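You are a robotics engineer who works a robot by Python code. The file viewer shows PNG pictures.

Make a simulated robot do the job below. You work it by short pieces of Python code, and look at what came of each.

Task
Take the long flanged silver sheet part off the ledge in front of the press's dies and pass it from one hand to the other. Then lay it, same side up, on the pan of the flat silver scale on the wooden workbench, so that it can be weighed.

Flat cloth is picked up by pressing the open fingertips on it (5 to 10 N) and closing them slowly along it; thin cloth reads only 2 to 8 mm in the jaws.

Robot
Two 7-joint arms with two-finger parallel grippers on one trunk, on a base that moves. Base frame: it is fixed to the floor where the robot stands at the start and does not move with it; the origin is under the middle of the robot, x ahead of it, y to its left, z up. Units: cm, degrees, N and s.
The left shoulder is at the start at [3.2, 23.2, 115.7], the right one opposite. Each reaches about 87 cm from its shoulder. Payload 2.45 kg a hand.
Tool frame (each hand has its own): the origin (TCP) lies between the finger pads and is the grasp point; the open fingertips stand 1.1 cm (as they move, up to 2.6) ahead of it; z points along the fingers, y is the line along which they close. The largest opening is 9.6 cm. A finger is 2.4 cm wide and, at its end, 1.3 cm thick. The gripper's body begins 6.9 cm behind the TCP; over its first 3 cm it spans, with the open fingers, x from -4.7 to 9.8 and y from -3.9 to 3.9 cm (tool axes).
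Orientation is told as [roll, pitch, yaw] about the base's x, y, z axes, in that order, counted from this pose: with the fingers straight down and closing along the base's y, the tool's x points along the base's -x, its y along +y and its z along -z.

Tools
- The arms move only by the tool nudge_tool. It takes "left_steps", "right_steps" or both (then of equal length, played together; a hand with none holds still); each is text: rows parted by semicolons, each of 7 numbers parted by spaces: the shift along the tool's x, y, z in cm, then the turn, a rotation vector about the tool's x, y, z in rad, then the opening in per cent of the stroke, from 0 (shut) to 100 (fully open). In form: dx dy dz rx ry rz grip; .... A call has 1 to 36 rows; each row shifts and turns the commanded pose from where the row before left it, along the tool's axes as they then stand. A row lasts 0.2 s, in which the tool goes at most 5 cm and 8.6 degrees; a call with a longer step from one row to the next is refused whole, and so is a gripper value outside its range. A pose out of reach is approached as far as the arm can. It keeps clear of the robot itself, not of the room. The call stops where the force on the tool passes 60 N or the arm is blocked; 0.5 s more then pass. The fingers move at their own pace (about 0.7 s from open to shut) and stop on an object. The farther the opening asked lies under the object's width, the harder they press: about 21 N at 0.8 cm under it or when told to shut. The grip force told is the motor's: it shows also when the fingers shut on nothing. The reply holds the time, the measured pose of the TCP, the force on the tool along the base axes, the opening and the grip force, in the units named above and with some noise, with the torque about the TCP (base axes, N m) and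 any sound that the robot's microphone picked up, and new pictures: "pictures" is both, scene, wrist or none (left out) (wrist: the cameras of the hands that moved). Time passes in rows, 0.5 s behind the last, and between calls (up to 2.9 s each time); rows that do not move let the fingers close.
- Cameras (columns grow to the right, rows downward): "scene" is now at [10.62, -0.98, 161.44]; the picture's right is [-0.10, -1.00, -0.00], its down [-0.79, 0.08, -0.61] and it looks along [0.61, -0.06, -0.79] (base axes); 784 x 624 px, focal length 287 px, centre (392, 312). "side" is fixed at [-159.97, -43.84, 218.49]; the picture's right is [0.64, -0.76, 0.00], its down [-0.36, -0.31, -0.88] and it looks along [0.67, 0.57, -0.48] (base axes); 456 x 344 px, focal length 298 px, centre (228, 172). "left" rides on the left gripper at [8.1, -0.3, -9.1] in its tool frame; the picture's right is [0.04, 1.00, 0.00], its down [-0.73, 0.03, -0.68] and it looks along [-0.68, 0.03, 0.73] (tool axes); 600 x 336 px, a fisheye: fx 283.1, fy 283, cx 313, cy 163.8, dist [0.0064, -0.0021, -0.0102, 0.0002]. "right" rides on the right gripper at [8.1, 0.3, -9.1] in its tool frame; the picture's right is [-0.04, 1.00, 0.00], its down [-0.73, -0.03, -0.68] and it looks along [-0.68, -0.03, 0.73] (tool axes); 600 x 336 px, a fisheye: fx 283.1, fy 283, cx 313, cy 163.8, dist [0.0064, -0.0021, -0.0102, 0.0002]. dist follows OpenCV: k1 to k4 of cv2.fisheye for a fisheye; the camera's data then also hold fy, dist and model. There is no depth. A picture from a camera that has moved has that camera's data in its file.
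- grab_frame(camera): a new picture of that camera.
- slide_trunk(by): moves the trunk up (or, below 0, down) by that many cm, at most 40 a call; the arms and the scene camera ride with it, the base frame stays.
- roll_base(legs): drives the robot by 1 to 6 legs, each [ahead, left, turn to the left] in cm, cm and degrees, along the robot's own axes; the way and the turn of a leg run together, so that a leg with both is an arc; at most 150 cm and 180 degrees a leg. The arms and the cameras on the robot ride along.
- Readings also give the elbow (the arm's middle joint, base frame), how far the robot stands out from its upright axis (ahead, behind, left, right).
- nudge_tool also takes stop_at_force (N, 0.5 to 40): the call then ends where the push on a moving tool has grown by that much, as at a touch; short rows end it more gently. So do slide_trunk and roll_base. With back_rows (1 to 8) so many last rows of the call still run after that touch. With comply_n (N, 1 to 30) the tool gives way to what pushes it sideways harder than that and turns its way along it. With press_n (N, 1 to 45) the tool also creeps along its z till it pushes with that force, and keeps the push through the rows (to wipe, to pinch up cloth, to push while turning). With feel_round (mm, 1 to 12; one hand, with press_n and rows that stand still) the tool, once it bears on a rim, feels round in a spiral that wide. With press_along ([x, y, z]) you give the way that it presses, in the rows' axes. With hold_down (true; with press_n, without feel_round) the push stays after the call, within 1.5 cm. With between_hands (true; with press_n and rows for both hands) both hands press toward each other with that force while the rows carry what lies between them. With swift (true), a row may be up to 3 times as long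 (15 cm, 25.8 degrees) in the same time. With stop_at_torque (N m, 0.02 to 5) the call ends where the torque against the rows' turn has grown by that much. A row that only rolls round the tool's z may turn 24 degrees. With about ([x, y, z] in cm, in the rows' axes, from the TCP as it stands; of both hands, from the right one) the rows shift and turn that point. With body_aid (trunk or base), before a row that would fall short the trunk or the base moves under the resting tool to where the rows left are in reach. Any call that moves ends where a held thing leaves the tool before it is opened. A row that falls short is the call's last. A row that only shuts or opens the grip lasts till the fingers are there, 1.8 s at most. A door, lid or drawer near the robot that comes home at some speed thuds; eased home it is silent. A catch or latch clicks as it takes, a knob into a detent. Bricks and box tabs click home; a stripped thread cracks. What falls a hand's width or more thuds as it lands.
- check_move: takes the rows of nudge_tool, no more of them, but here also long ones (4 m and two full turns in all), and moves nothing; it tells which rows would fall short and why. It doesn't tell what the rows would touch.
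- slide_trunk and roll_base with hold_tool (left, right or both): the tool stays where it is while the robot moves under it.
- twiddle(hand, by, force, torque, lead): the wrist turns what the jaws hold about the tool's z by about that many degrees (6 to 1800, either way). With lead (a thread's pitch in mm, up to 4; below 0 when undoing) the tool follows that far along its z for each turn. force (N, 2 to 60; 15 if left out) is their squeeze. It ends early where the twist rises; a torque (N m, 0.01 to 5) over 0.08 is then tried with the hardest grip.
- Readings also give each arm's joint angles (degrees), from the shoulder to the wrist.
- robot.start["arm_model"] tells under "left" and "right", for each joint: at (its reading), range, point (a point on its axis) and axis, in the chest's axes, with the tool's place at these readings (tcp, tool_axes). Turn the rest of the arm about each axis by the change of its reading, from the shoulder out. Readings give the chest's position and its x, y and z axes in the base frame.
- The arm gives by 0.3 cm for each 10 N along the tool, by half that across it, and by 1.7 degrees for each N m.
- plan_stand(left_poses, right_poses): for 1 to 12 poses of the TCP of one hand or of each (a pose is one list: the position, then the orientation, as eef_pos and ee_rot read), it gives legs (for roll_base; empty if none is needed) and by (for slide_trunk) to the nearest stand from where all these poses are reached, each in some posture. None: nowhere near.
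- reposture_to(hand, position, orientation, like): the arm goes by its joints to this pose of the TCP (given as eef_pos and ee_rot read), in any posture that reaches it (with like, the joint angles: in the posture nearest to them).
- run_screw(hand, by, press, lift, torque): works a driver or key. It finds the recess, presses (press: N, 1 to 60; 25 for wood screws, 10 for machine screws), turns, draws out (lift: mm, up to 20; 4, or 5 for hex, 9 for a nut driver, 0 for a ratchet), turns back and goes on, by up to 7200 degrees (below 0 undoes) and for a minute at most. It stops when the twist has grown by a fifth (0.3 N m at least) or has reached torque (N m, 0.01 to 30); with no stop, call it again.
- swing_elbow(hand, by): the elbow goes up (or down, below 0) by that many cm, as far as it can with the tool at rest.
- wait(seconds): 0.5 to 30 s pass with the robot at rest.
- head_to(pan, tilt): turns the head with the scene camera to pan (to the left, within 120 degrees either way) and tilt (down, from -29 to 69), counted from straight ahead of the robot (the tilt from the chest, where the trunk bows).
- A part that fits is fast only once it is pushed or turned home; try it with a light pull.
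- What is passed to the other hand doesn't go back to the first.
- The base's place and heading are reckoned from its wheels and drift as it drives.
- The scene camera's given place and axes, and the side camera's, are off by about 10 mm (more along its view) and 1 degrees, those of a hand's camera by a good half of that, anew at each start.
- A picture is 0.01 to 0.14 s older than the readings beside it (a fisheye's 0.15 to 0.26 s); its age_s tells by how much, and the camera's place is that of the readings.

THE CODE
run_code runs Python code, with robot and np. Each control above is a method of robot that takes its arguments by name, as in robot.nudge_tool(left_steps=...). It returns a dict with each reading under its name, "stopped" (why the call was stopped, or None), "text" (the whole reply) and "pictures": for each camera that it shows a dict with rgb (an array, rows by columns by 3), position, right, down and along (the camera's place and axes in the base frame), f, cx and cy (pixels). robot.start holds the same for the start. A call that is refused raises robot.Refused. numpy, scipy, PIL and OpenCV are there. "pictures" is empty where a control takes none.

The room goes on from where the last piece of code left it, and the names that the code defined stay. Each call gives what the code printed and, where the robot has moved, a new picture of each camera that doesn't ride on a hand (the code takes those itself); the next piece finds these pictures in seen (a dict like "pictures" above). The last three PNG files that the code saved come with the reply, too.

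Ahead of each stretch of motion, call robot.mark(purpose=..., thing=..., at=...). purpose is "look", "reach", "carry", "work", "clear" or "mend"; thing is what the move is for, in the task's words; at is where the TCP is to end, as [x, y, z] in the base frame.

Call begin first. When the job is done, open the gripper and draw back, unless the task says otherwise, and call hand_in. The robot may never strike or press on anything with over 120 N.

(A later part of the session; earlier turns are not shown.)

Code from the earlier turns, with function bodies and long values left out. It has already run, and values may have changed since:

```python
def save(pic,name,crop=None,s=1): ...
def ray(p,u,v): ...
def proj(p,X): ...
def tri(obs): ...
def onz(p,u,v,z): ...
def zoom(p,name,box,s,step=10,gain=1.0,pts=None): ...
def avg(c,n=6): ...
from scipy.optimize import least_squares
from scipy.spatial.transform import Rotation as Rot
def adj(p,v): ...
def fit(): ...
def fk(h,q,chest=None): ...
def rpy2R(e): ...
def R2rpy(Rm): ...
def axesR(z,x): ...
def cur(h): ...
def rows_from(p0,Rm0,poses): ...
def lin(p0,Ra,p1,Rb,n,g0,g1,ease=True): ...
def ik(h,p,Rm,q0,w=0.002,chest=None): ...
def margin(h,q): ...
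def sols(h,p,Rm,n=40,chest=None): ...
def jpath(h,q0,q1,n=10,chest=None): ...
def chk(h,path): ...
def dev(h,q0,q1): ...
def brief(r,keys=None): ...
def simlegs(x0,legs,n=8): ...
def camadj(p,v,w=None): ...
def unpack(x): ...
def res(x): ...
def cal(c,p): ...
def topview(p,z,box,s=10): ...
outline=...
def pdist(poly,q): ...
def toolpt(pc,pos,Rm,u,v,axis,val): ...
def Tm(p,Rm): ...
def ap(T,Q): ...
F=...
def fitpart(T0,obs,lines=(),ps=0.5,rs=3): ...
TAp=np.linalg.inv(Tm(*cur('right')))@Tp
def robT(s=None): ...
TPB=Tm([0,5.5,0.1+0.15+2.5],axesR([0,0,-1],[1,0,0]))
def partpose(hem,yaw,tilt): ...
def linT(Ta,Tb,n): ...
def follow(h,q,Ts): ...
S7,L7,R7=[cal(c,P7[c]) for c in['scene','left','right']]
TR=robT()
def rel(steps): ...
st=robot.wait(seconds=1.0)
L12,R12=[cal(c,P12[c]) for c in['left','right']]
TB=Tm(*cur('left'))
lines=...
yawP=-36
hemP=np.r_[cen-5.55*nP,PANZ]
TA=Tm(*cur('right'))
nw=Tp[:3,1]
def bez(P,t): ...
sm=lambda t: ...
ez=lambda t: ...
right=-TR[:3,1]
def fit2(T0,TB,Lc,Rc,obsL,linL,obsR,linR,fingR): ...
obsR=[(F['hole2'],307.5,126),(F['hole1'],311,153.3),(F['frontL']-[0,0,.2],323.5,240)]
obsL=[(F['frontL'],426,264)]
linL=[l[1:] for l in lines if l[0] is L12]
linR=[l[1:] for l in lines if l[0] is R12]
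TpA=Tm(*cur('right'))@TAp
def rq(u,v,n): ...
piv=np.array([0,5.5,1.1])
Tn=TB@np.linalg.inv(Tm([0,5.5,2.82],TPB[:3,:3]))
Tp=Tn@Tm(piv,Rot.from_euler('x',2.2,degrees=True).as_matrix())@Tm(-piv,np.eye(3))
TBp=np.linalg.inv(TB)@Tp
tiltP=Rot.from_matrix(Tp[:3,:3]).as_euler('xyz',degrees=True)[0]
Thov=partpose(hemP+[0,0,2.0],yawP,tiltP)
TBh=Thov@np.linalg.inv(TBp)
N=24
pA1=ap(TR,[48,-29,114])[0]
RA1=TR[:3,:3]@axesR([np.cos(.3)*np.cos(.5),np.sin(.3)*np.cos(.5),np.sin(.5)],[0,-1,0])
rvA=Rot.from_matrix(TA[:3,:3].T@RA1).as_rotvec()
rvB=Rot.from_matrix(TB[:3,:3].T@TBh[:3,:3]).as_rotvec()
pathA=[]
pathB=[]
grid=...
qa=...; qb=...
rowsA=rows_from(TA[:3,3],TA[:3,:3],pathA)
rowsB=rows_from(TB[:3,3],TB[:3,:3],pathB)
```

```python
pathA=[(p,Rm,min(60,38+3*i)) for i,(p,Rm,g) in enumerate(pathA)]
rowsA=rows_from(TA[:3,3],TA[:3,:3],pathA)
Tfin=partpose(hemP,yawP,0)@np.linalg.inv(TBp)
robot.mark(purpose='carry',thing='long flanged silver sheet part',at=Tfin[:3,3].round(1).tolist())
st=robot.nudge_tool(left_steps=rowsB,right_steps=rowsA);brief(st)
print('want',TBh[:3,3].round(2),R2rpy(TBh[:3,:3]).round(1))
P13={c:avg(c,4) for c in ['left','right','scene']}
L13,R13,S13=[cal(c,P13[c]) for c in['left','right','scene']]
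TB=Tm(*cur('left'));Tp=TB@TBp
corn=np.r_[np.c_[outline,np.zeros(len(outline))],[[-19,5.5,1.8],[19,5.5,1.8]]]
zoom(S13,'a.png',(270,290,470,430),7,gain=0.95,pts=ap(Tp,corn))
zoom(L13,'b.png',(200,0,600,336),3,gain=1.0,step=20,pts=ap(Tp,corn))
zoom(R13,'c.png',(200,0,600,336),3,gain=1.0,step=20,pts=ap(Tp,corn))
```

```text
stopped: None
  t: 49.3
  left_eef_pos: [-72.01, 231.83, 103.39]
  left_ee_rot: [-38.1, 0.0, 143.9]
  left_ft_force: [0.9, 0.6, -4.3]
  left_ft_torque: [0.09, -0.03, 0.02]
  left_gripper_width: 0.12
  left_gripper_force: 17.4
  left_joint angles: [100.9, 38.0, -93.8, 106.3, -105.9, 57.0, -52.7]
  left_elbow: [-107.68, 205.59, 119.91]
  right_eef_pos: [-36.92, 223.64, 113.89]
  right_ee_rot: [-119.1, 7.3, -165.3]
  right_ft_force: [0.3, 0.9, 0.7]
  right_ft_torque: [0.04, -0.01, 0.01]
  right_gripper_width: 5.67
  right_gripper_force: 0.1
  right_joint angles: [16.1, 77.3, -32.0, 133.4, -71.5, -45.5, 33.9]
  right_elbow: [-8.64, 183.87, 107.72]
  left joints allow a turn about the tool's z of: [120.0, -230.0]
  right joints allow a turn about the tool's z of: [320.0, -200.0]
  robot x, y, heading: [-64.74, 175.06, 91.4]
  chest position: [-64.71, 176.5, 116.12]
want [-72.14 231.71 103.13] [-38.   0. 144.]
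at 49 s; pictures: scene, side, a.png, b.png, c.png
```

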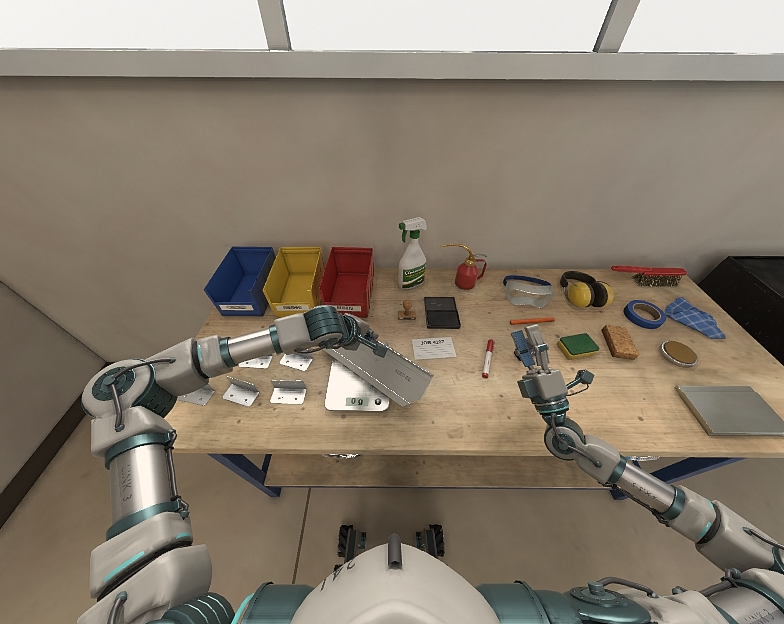

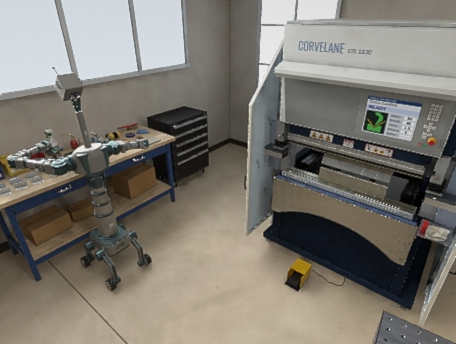

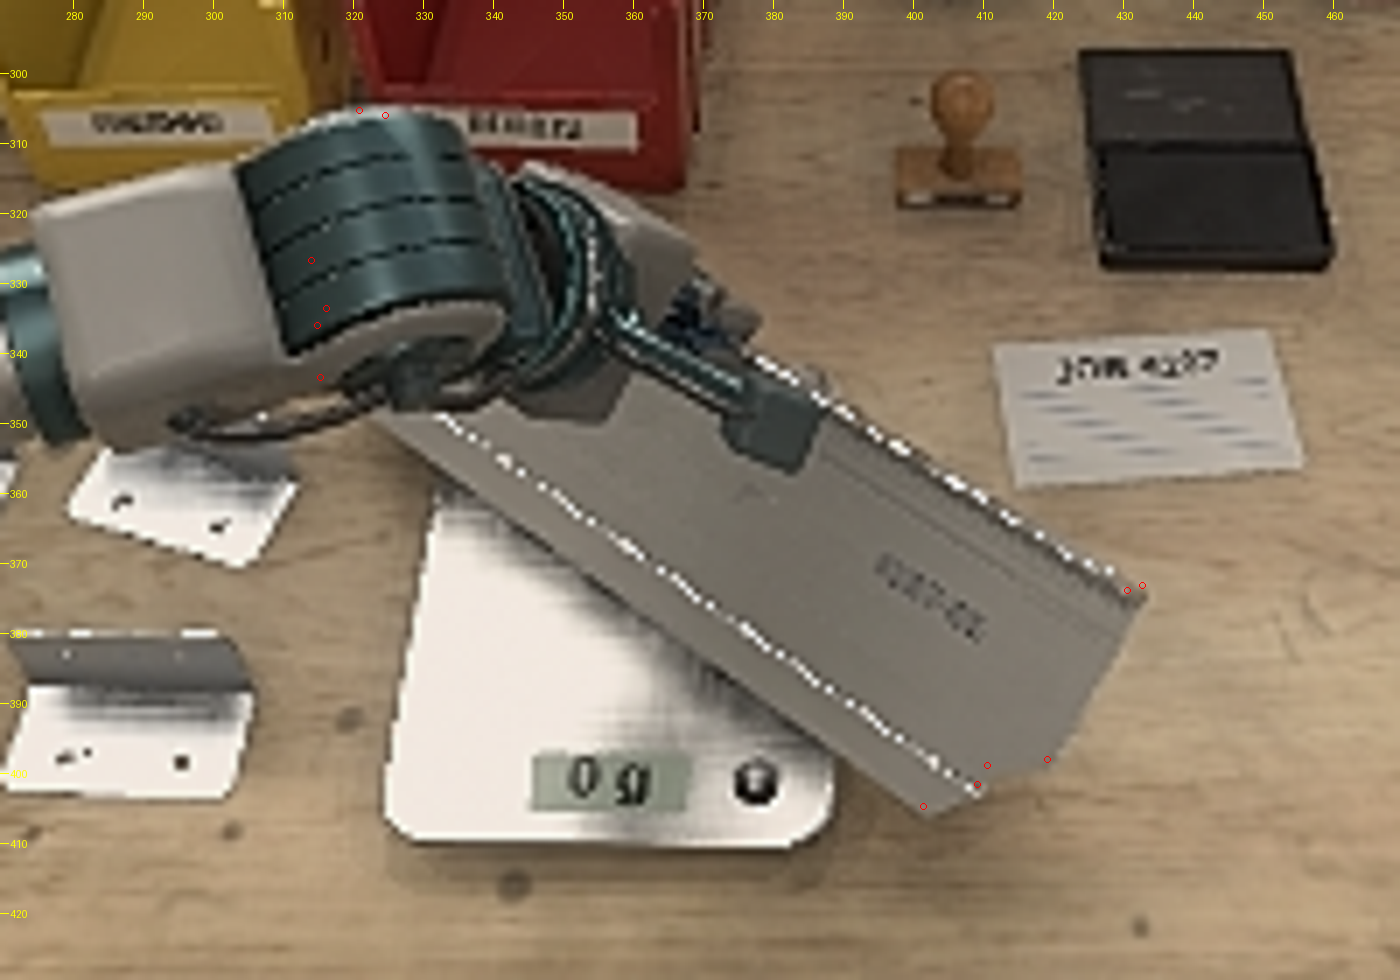

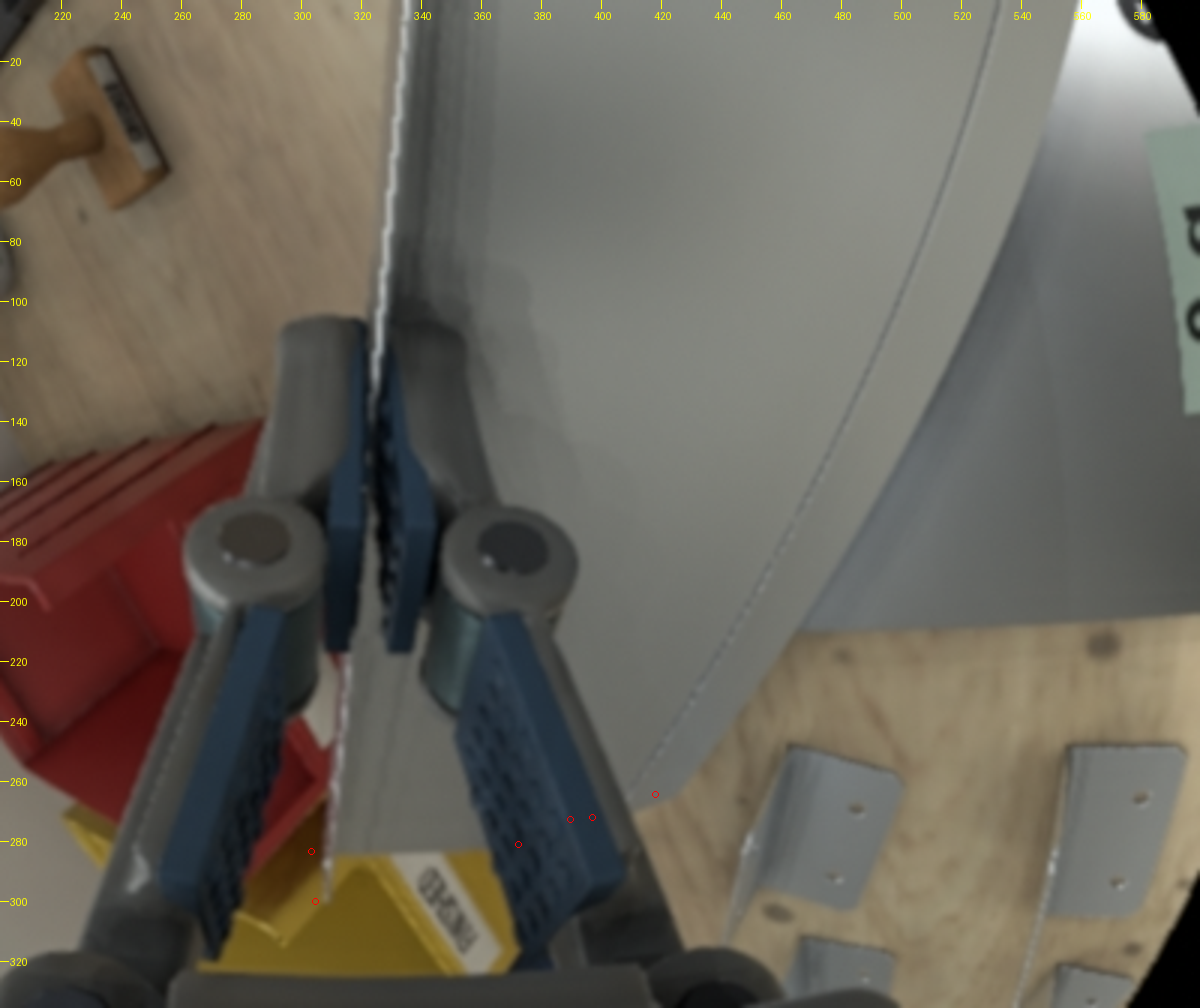

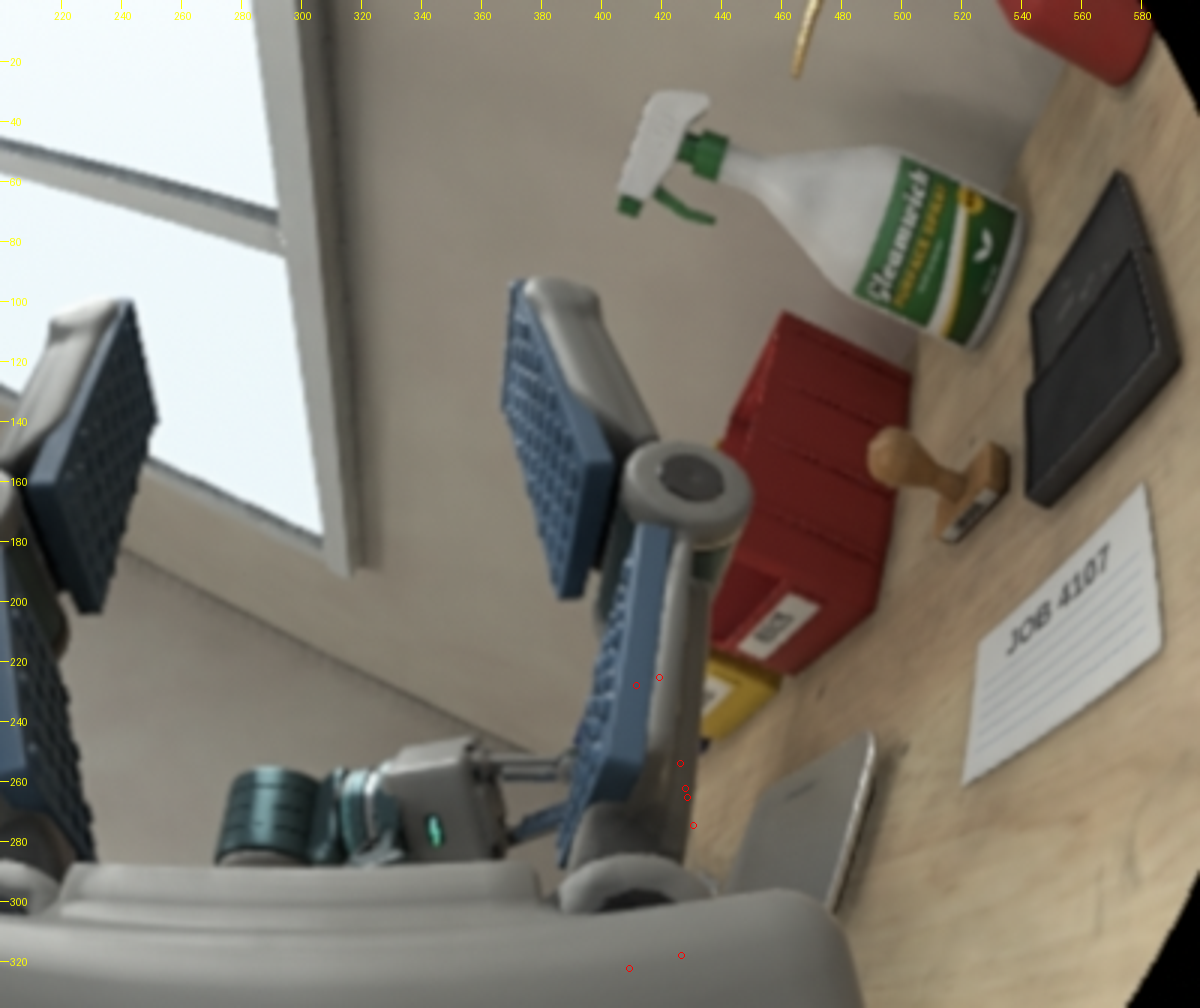

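```python
print('key',tri([(S13,377.4,401.3),(L7,246.2,20.2)]),'dispBR',tri([(S13,367.7,397.3),(L7,267.3,28.8),(L13,581,45)]),'dispBL',tri([(S13,345.5,397.3),(L7,317,30.5),(L13,595,138)]))
hem0=ap(Tp,[0,-5.55,0])[0];e=Rot.from_matrix(Tp[:3,:3]).as_euler('xyz',degrees=True);print(hem0.round(2),e.round(1))
hemT=np.r_[hem0[:2],91.75]
def TBpd(dr): return np.linalg.inv(Tm([0,5.5,2.82],TPB[:3,:3]))@Tm(piv,Rot.from_euler('x',dr,degrees=True).as_matrix())@Tm(-piv,np.eye(3))
N=17;path=[]
for i in range(1,N+1):
    s1=ez(i/5);s2=ez((i-3)/(N-3))
    T=partpose(hem0+(hemT-hem0)*s1,e[2],e[0]+(1.0-e[0])*s2)@np.linalg.inv(TBpd(2.2*(1-sm((i-3)/6))))
    path.append((T[:3,3],T[:3,:3],0))
print([p[0].round(1).tolist() for p in path])
rowsB=rows_from(TB[:3,3],TB[:3,:3],path)
c=robot.check_move(left_steps=rowsB)['text'];print(c);assert c.startswith('every')
robot.mark(purpose='carry',thing='long flanged silver sheet part',at=path[-1][0].round(1).tolist())
st=robot.nudge_tool(left_steps=rowsB,stop_at_force=8);brief(st,'right')
P14={c:avg(c,3) for c in ['left','right','scene']}
L14,R14,S14=[cal(c,P14[c]) for c in['left','right','scene']]
zoom(S14,'a.png',(270,290,470,430),7,gain=0.95)
zoom(L14,'b.png',(200,0,600,336),3,gain=1.0,step=20)
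zoom(R14,'c.png',(400,190,560,320),7,gain=1.2,step=20)
```

```text
key (array([-69.42, 218.8 ,  92.03]), [0.13, 0.13]) dispBR (array([-72.02, 219.8 ,  92.24]), [0.1, 0.1, 0.03]) dispBL (array([-77.92, 219.72,  92.21]), [0.1, 0.14, 0.08])
[-75.93 226.45  94.05] [ 40.3   0.  -36.1]
[[-72.0, 231.8, 103.1], [-72.0, 231.8, 102.5], [-72.0, 231.8, 101.9], [-71.9, 232.0, 101.2], [-71.7, 232.2, 100.7], [-71.5, 232.5, 100.4], [-71.2, 232.9, 99.9], [-71.0, 233.3, 99.4], [-70.7, 233.6, 98.9], [-70.4, 234.0, 98.3], [-70.2, 234.3, 97.7], [-70.0, 234.6, 97.0], [-69.8, 234.9, 96.4], [-69.7, 235.1, 95.9], [-69.6, 235.2, 95.4], [-69.5, 235.3, 95.0], [-69.5, 235.3, 94.8]]
every row is in reach
stopped: None
  t: 54.3
  left_eef_pos: [-69.5, 235.17, 94.54]
  left_ee_rot: [-1.1, 0.0, 143.9]
  left_ft_force: [1.1, 0.5, -2.6]
  left_ft_torque: [0.07, 0.05, 0.05]
  left_gripper_width: 0.12
  left_gripper_force: 17.2
  left_joint angles: [96.8, 10.1, -98.2, 61.5, -83.5, 83.9, -76.6]
  left_elbow: [-92.26, 211.8, 118.14]
  left joints allow a turn about the tool's z of: [90.0, -250.0]
  robot x, y, heading: [-64.73, 175.06, 91.4]
  chest position: [-64.66, 176.45, 116.11]
at 54 s; pictures: scene, side, a.png, b.png, c.png
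```

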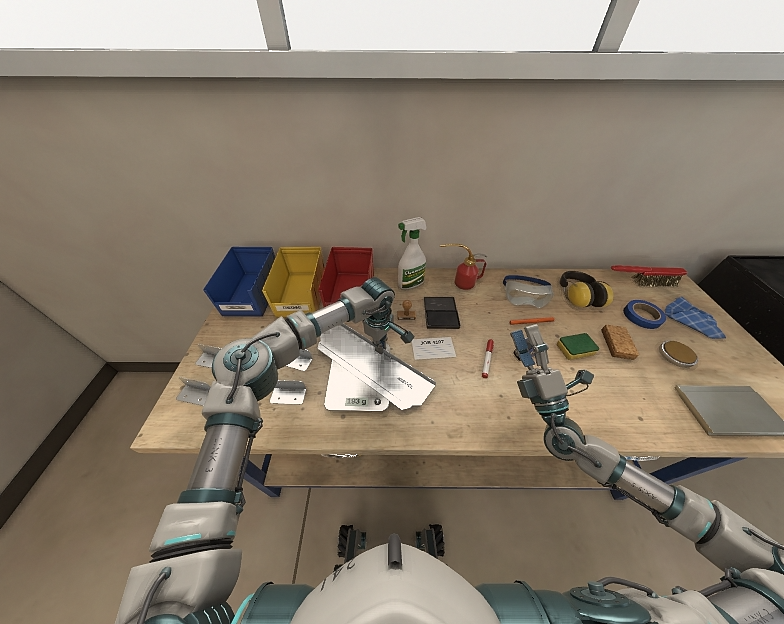

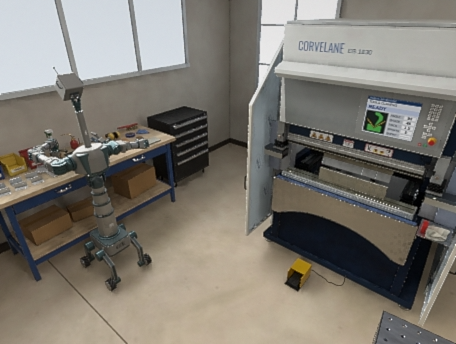

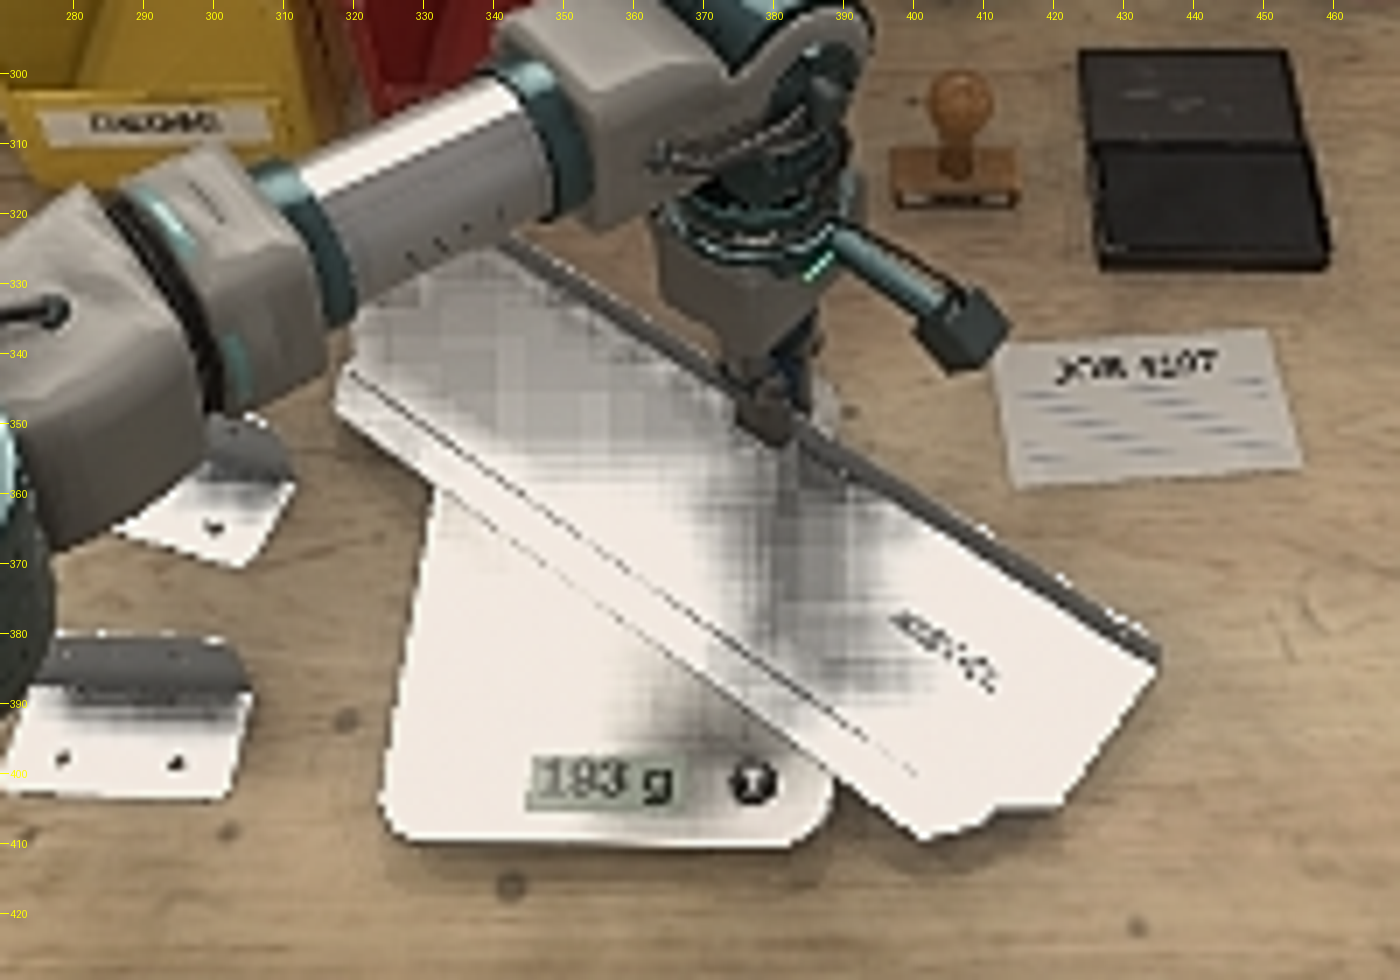

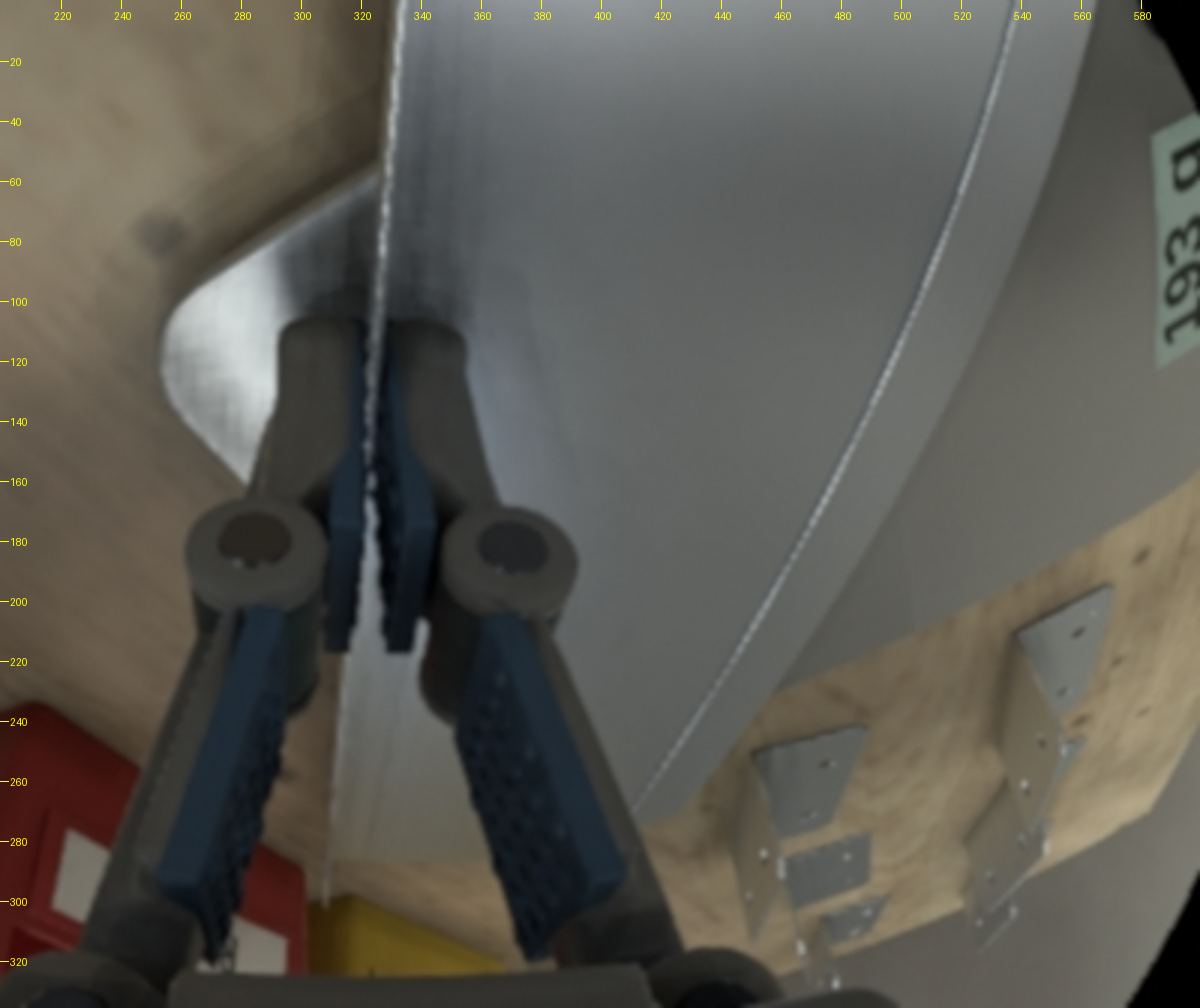

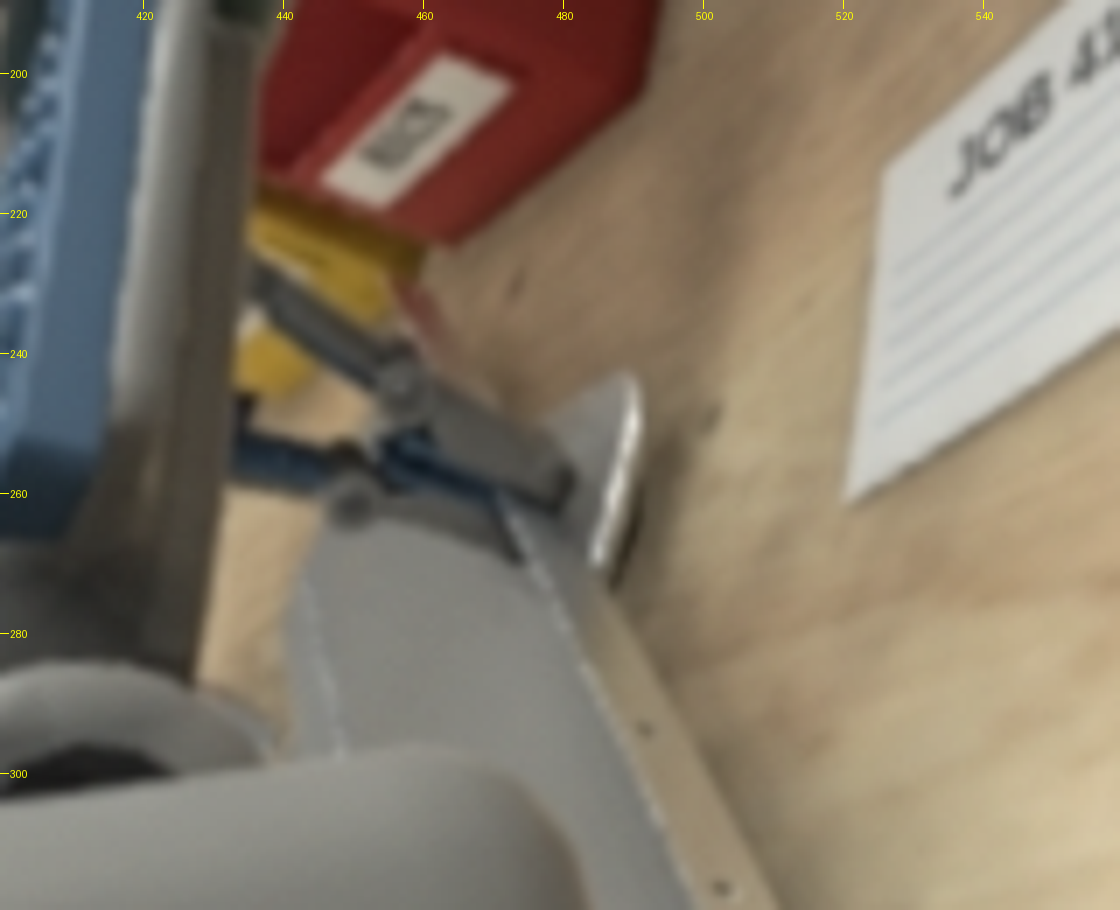

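```python
TB=Tm(*cur('left'));Rf=path[-1][1]
Rlev=(partpose(hemT,e[2],0)@np.linalg.inv(TBpd(0)))[:3,:3]
pth=lin(TB[:3,3],Rf,TB[:3,3]+[0,0,-0.24],Rlev,3,0,0,ease=False)
st=robot.nudge_tool(left_steps=rows_from(TB[:3,3],Rf,pth),stop_at_force=4);brief(st,'right')
p=avg('scene',2);zoom(p,'a.png',(290,310,450,425),7,gain=0.95)
```

```text
stopped: None
  t: 55.0
  left_eef_pos: [-69.51, 235.18, 94.51]
  left_ee_rot: [-0.4, -0.1, 144.0]
  left_ft_force: [-1.0, 2.0, 1.3]
  left_ft_torque: [0.0, -0.05, -0.02]
  left_gripper_width: 0.12
  left_gripper_force: 16.7
  left_joint angles: [96.7, 9.5, -98.2, 60.5, -83.3, 84.6, -77.1]
  left_elbow: [-91.76, 211.82, 118.05]
  left joints allow a turn about the tool's z of: [90.0, -250.0]
  robot x, y, heading: [-64.74, 175.06, 91.4]
  chest position: [-64.66, 176.43, 116.12]
at 55 s; pictures: scene, side, a.png
```

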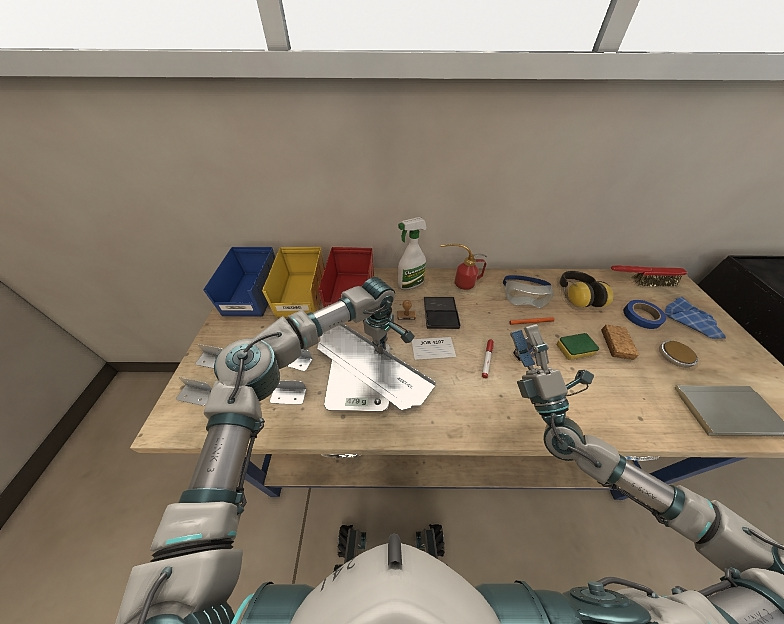

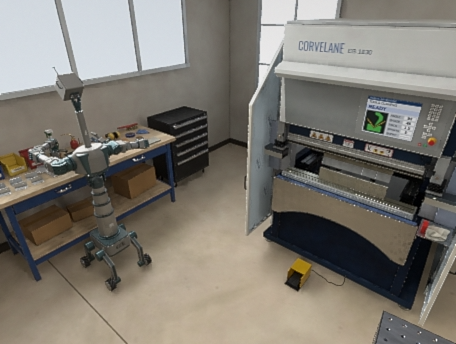

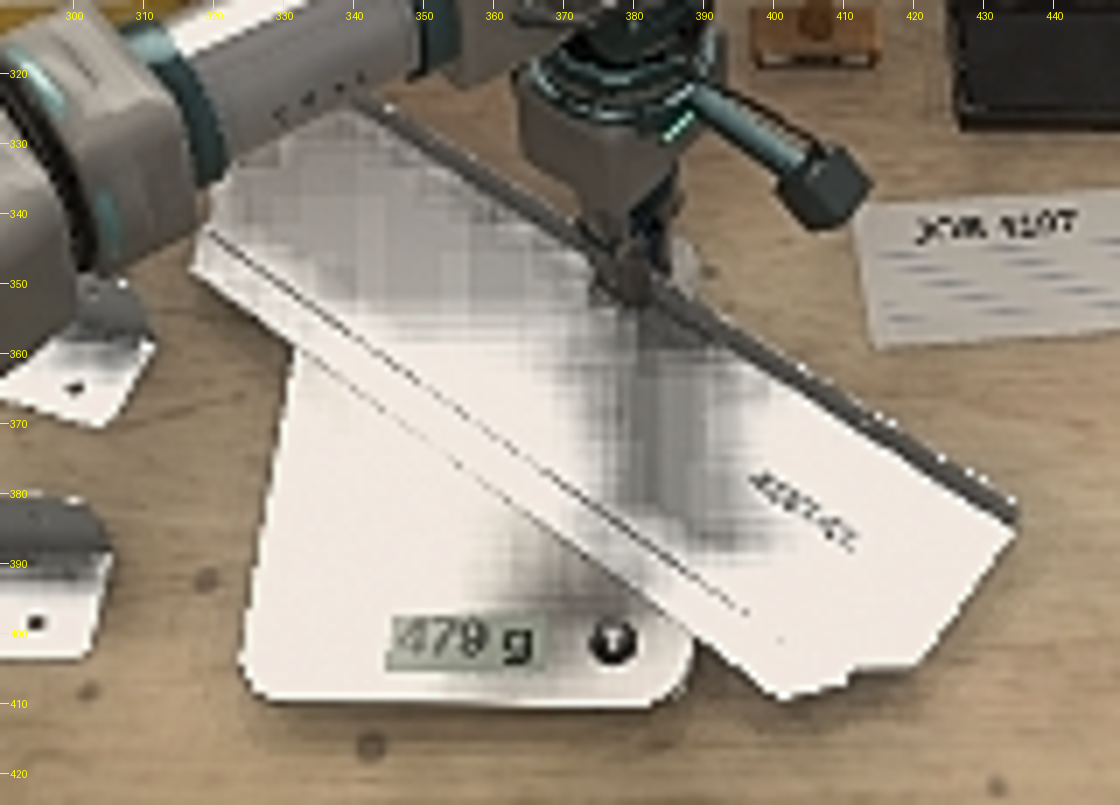

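```python
TB=Tm(*cur('left'));p0=TB[:3,3];R0_=TB[:3,:3];pE=np.array([-86.,216.,112.])
pth=[(p0,R0_,12),(p0,R0_,26)]
for i in range(1,13):
    t=ez(i/12);pth.append((bez([p0,p0+[0,0,9],p0+[-3,-4,16],pE],t),R0_,26+54*sm((i-2)/8)))
rowsB=rows_from(p0,R0_,pth)
c=robot.check_move(left_steps=rowsB)['text'];print(c);assert c.startswith('every')
robot.mark(purpose='clear',thing='long flanged silver sheet part',at=pE.tolist())
st=robot.nudge_tool(left_steps=rowsB);brief(st)
P15={c:avg(c,4) for c in ['left','right','scene']}
L15,R15,S15=[cal(c,P15[c]) for c in['left','right','scene']]
zoom(S15,'a.png',(260,290,470,430),7,gain=0.95)
zoom(L15,'b.png',(0,0,600,336),2,gain=1.0,step=20)
zoom(R15,'c.png',(400,190,560,320),7,gain=1.2,step=20)
```

```text
every row is in reach
stopped: None
  t: 59.3
  left_eef_pos: [-86.02, 215.97, 112.04]
  left_ee_rot: [-0.3, 0.0, 143.6]
  left_ft_force: [0.2, -0.3, -0.5]
  left_ft_torque: [-0.03, -0.01, 0.01]
  left_gripper_width: 7.7
  left_gripper_force: 0.2
  left_joint angles: [116.6, 49.5, -89.9, 113.0, -68.8, 100.0, -62.2]
  left_elbow: [-112.77, 199.23, 126.24]
  right_eef_pos: [-36.94, 223.61, 113.92]
  right_ee_rot: [-119.1, 7.3, -165.3]
  right_ft_force: [0.4, -0.5, -0.3]
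  right_ft_torque: [-0.02, 0.03, 0.0]
  right_gripper_width: 5.67
  right_gripper_force: 0.0
  right_joint angles: [16.1, 77.1, -32.1, 133.2, -71.7, -45.4, 34.1]
  right_elbow: [-8.82, 183.97, 107.88]
  left joints allow a turn about the tool's z of: [110.0, -250.0]
  robot x, y, heading: [-64.73, 175.06, 91.4]
  chest position: [-64.8, 176.35, 116.19]
at 59 s; pictures: scene, side, a.png, b.png, c.png
```

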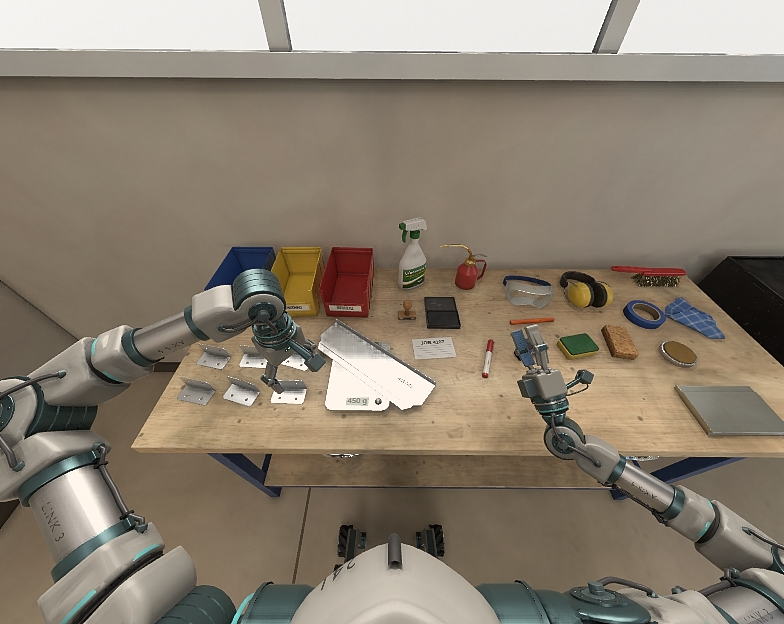

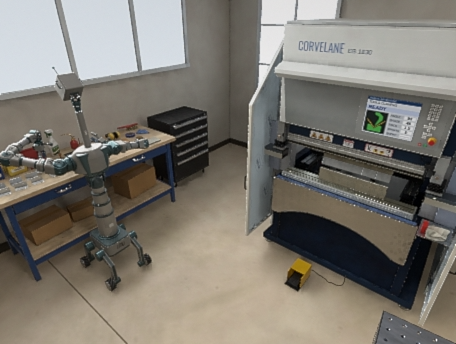

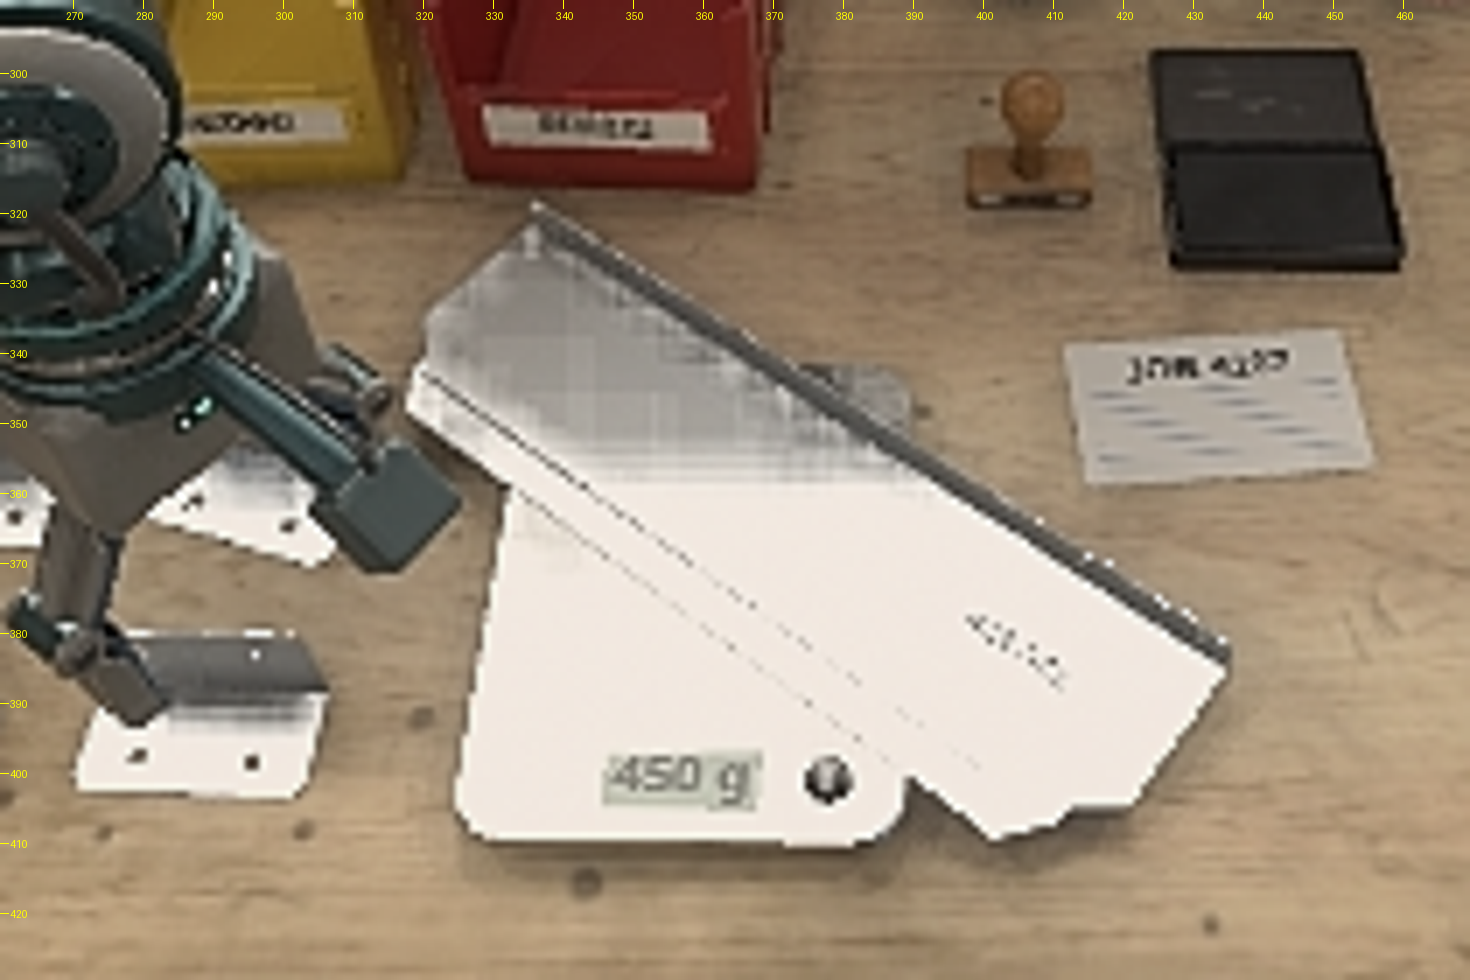

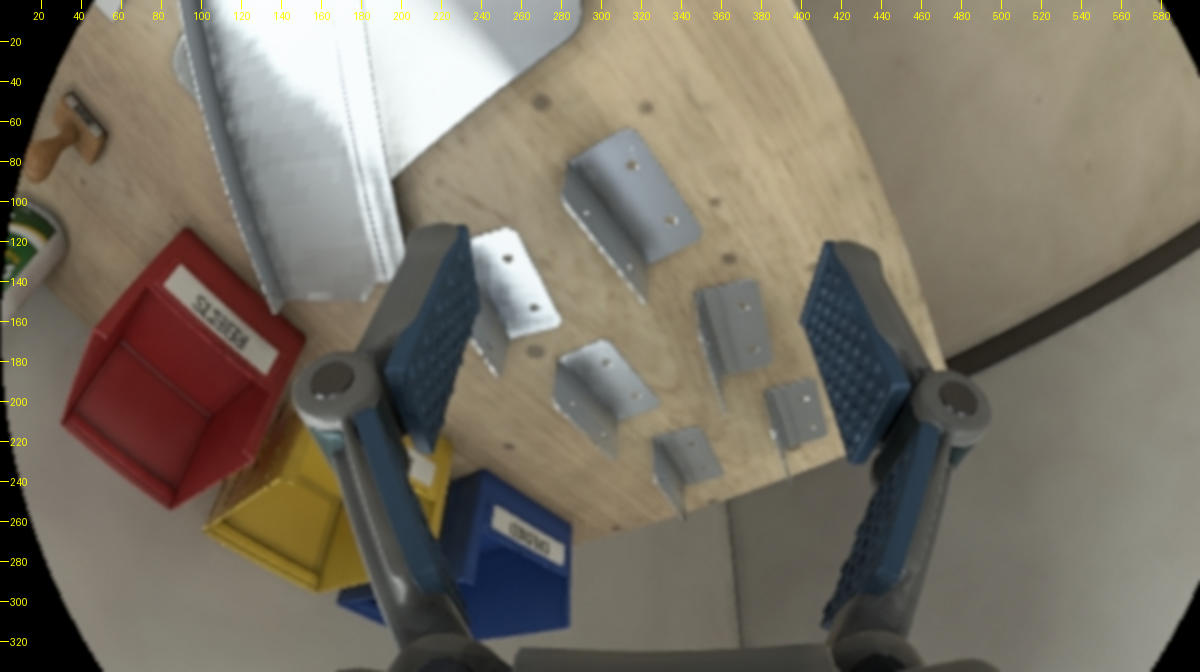

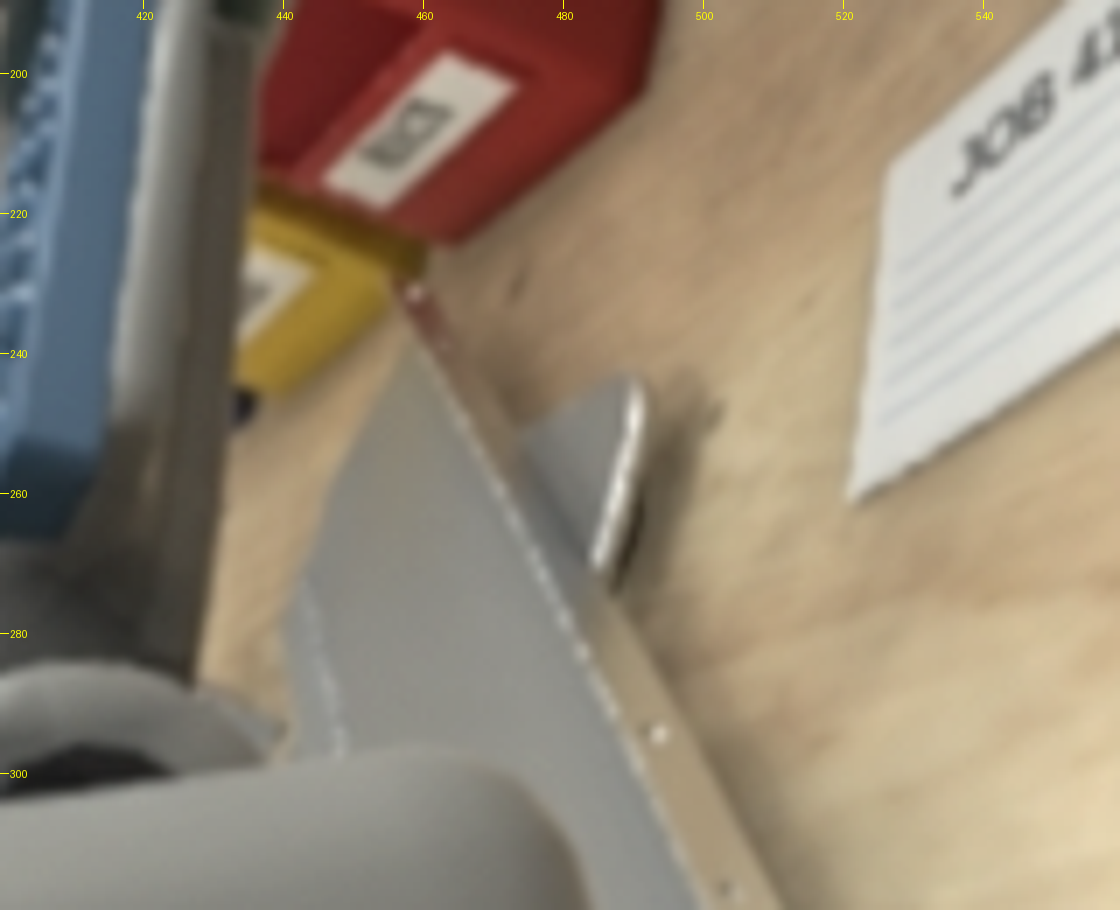

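Request:
hand_in()

```text
Handed in.
```

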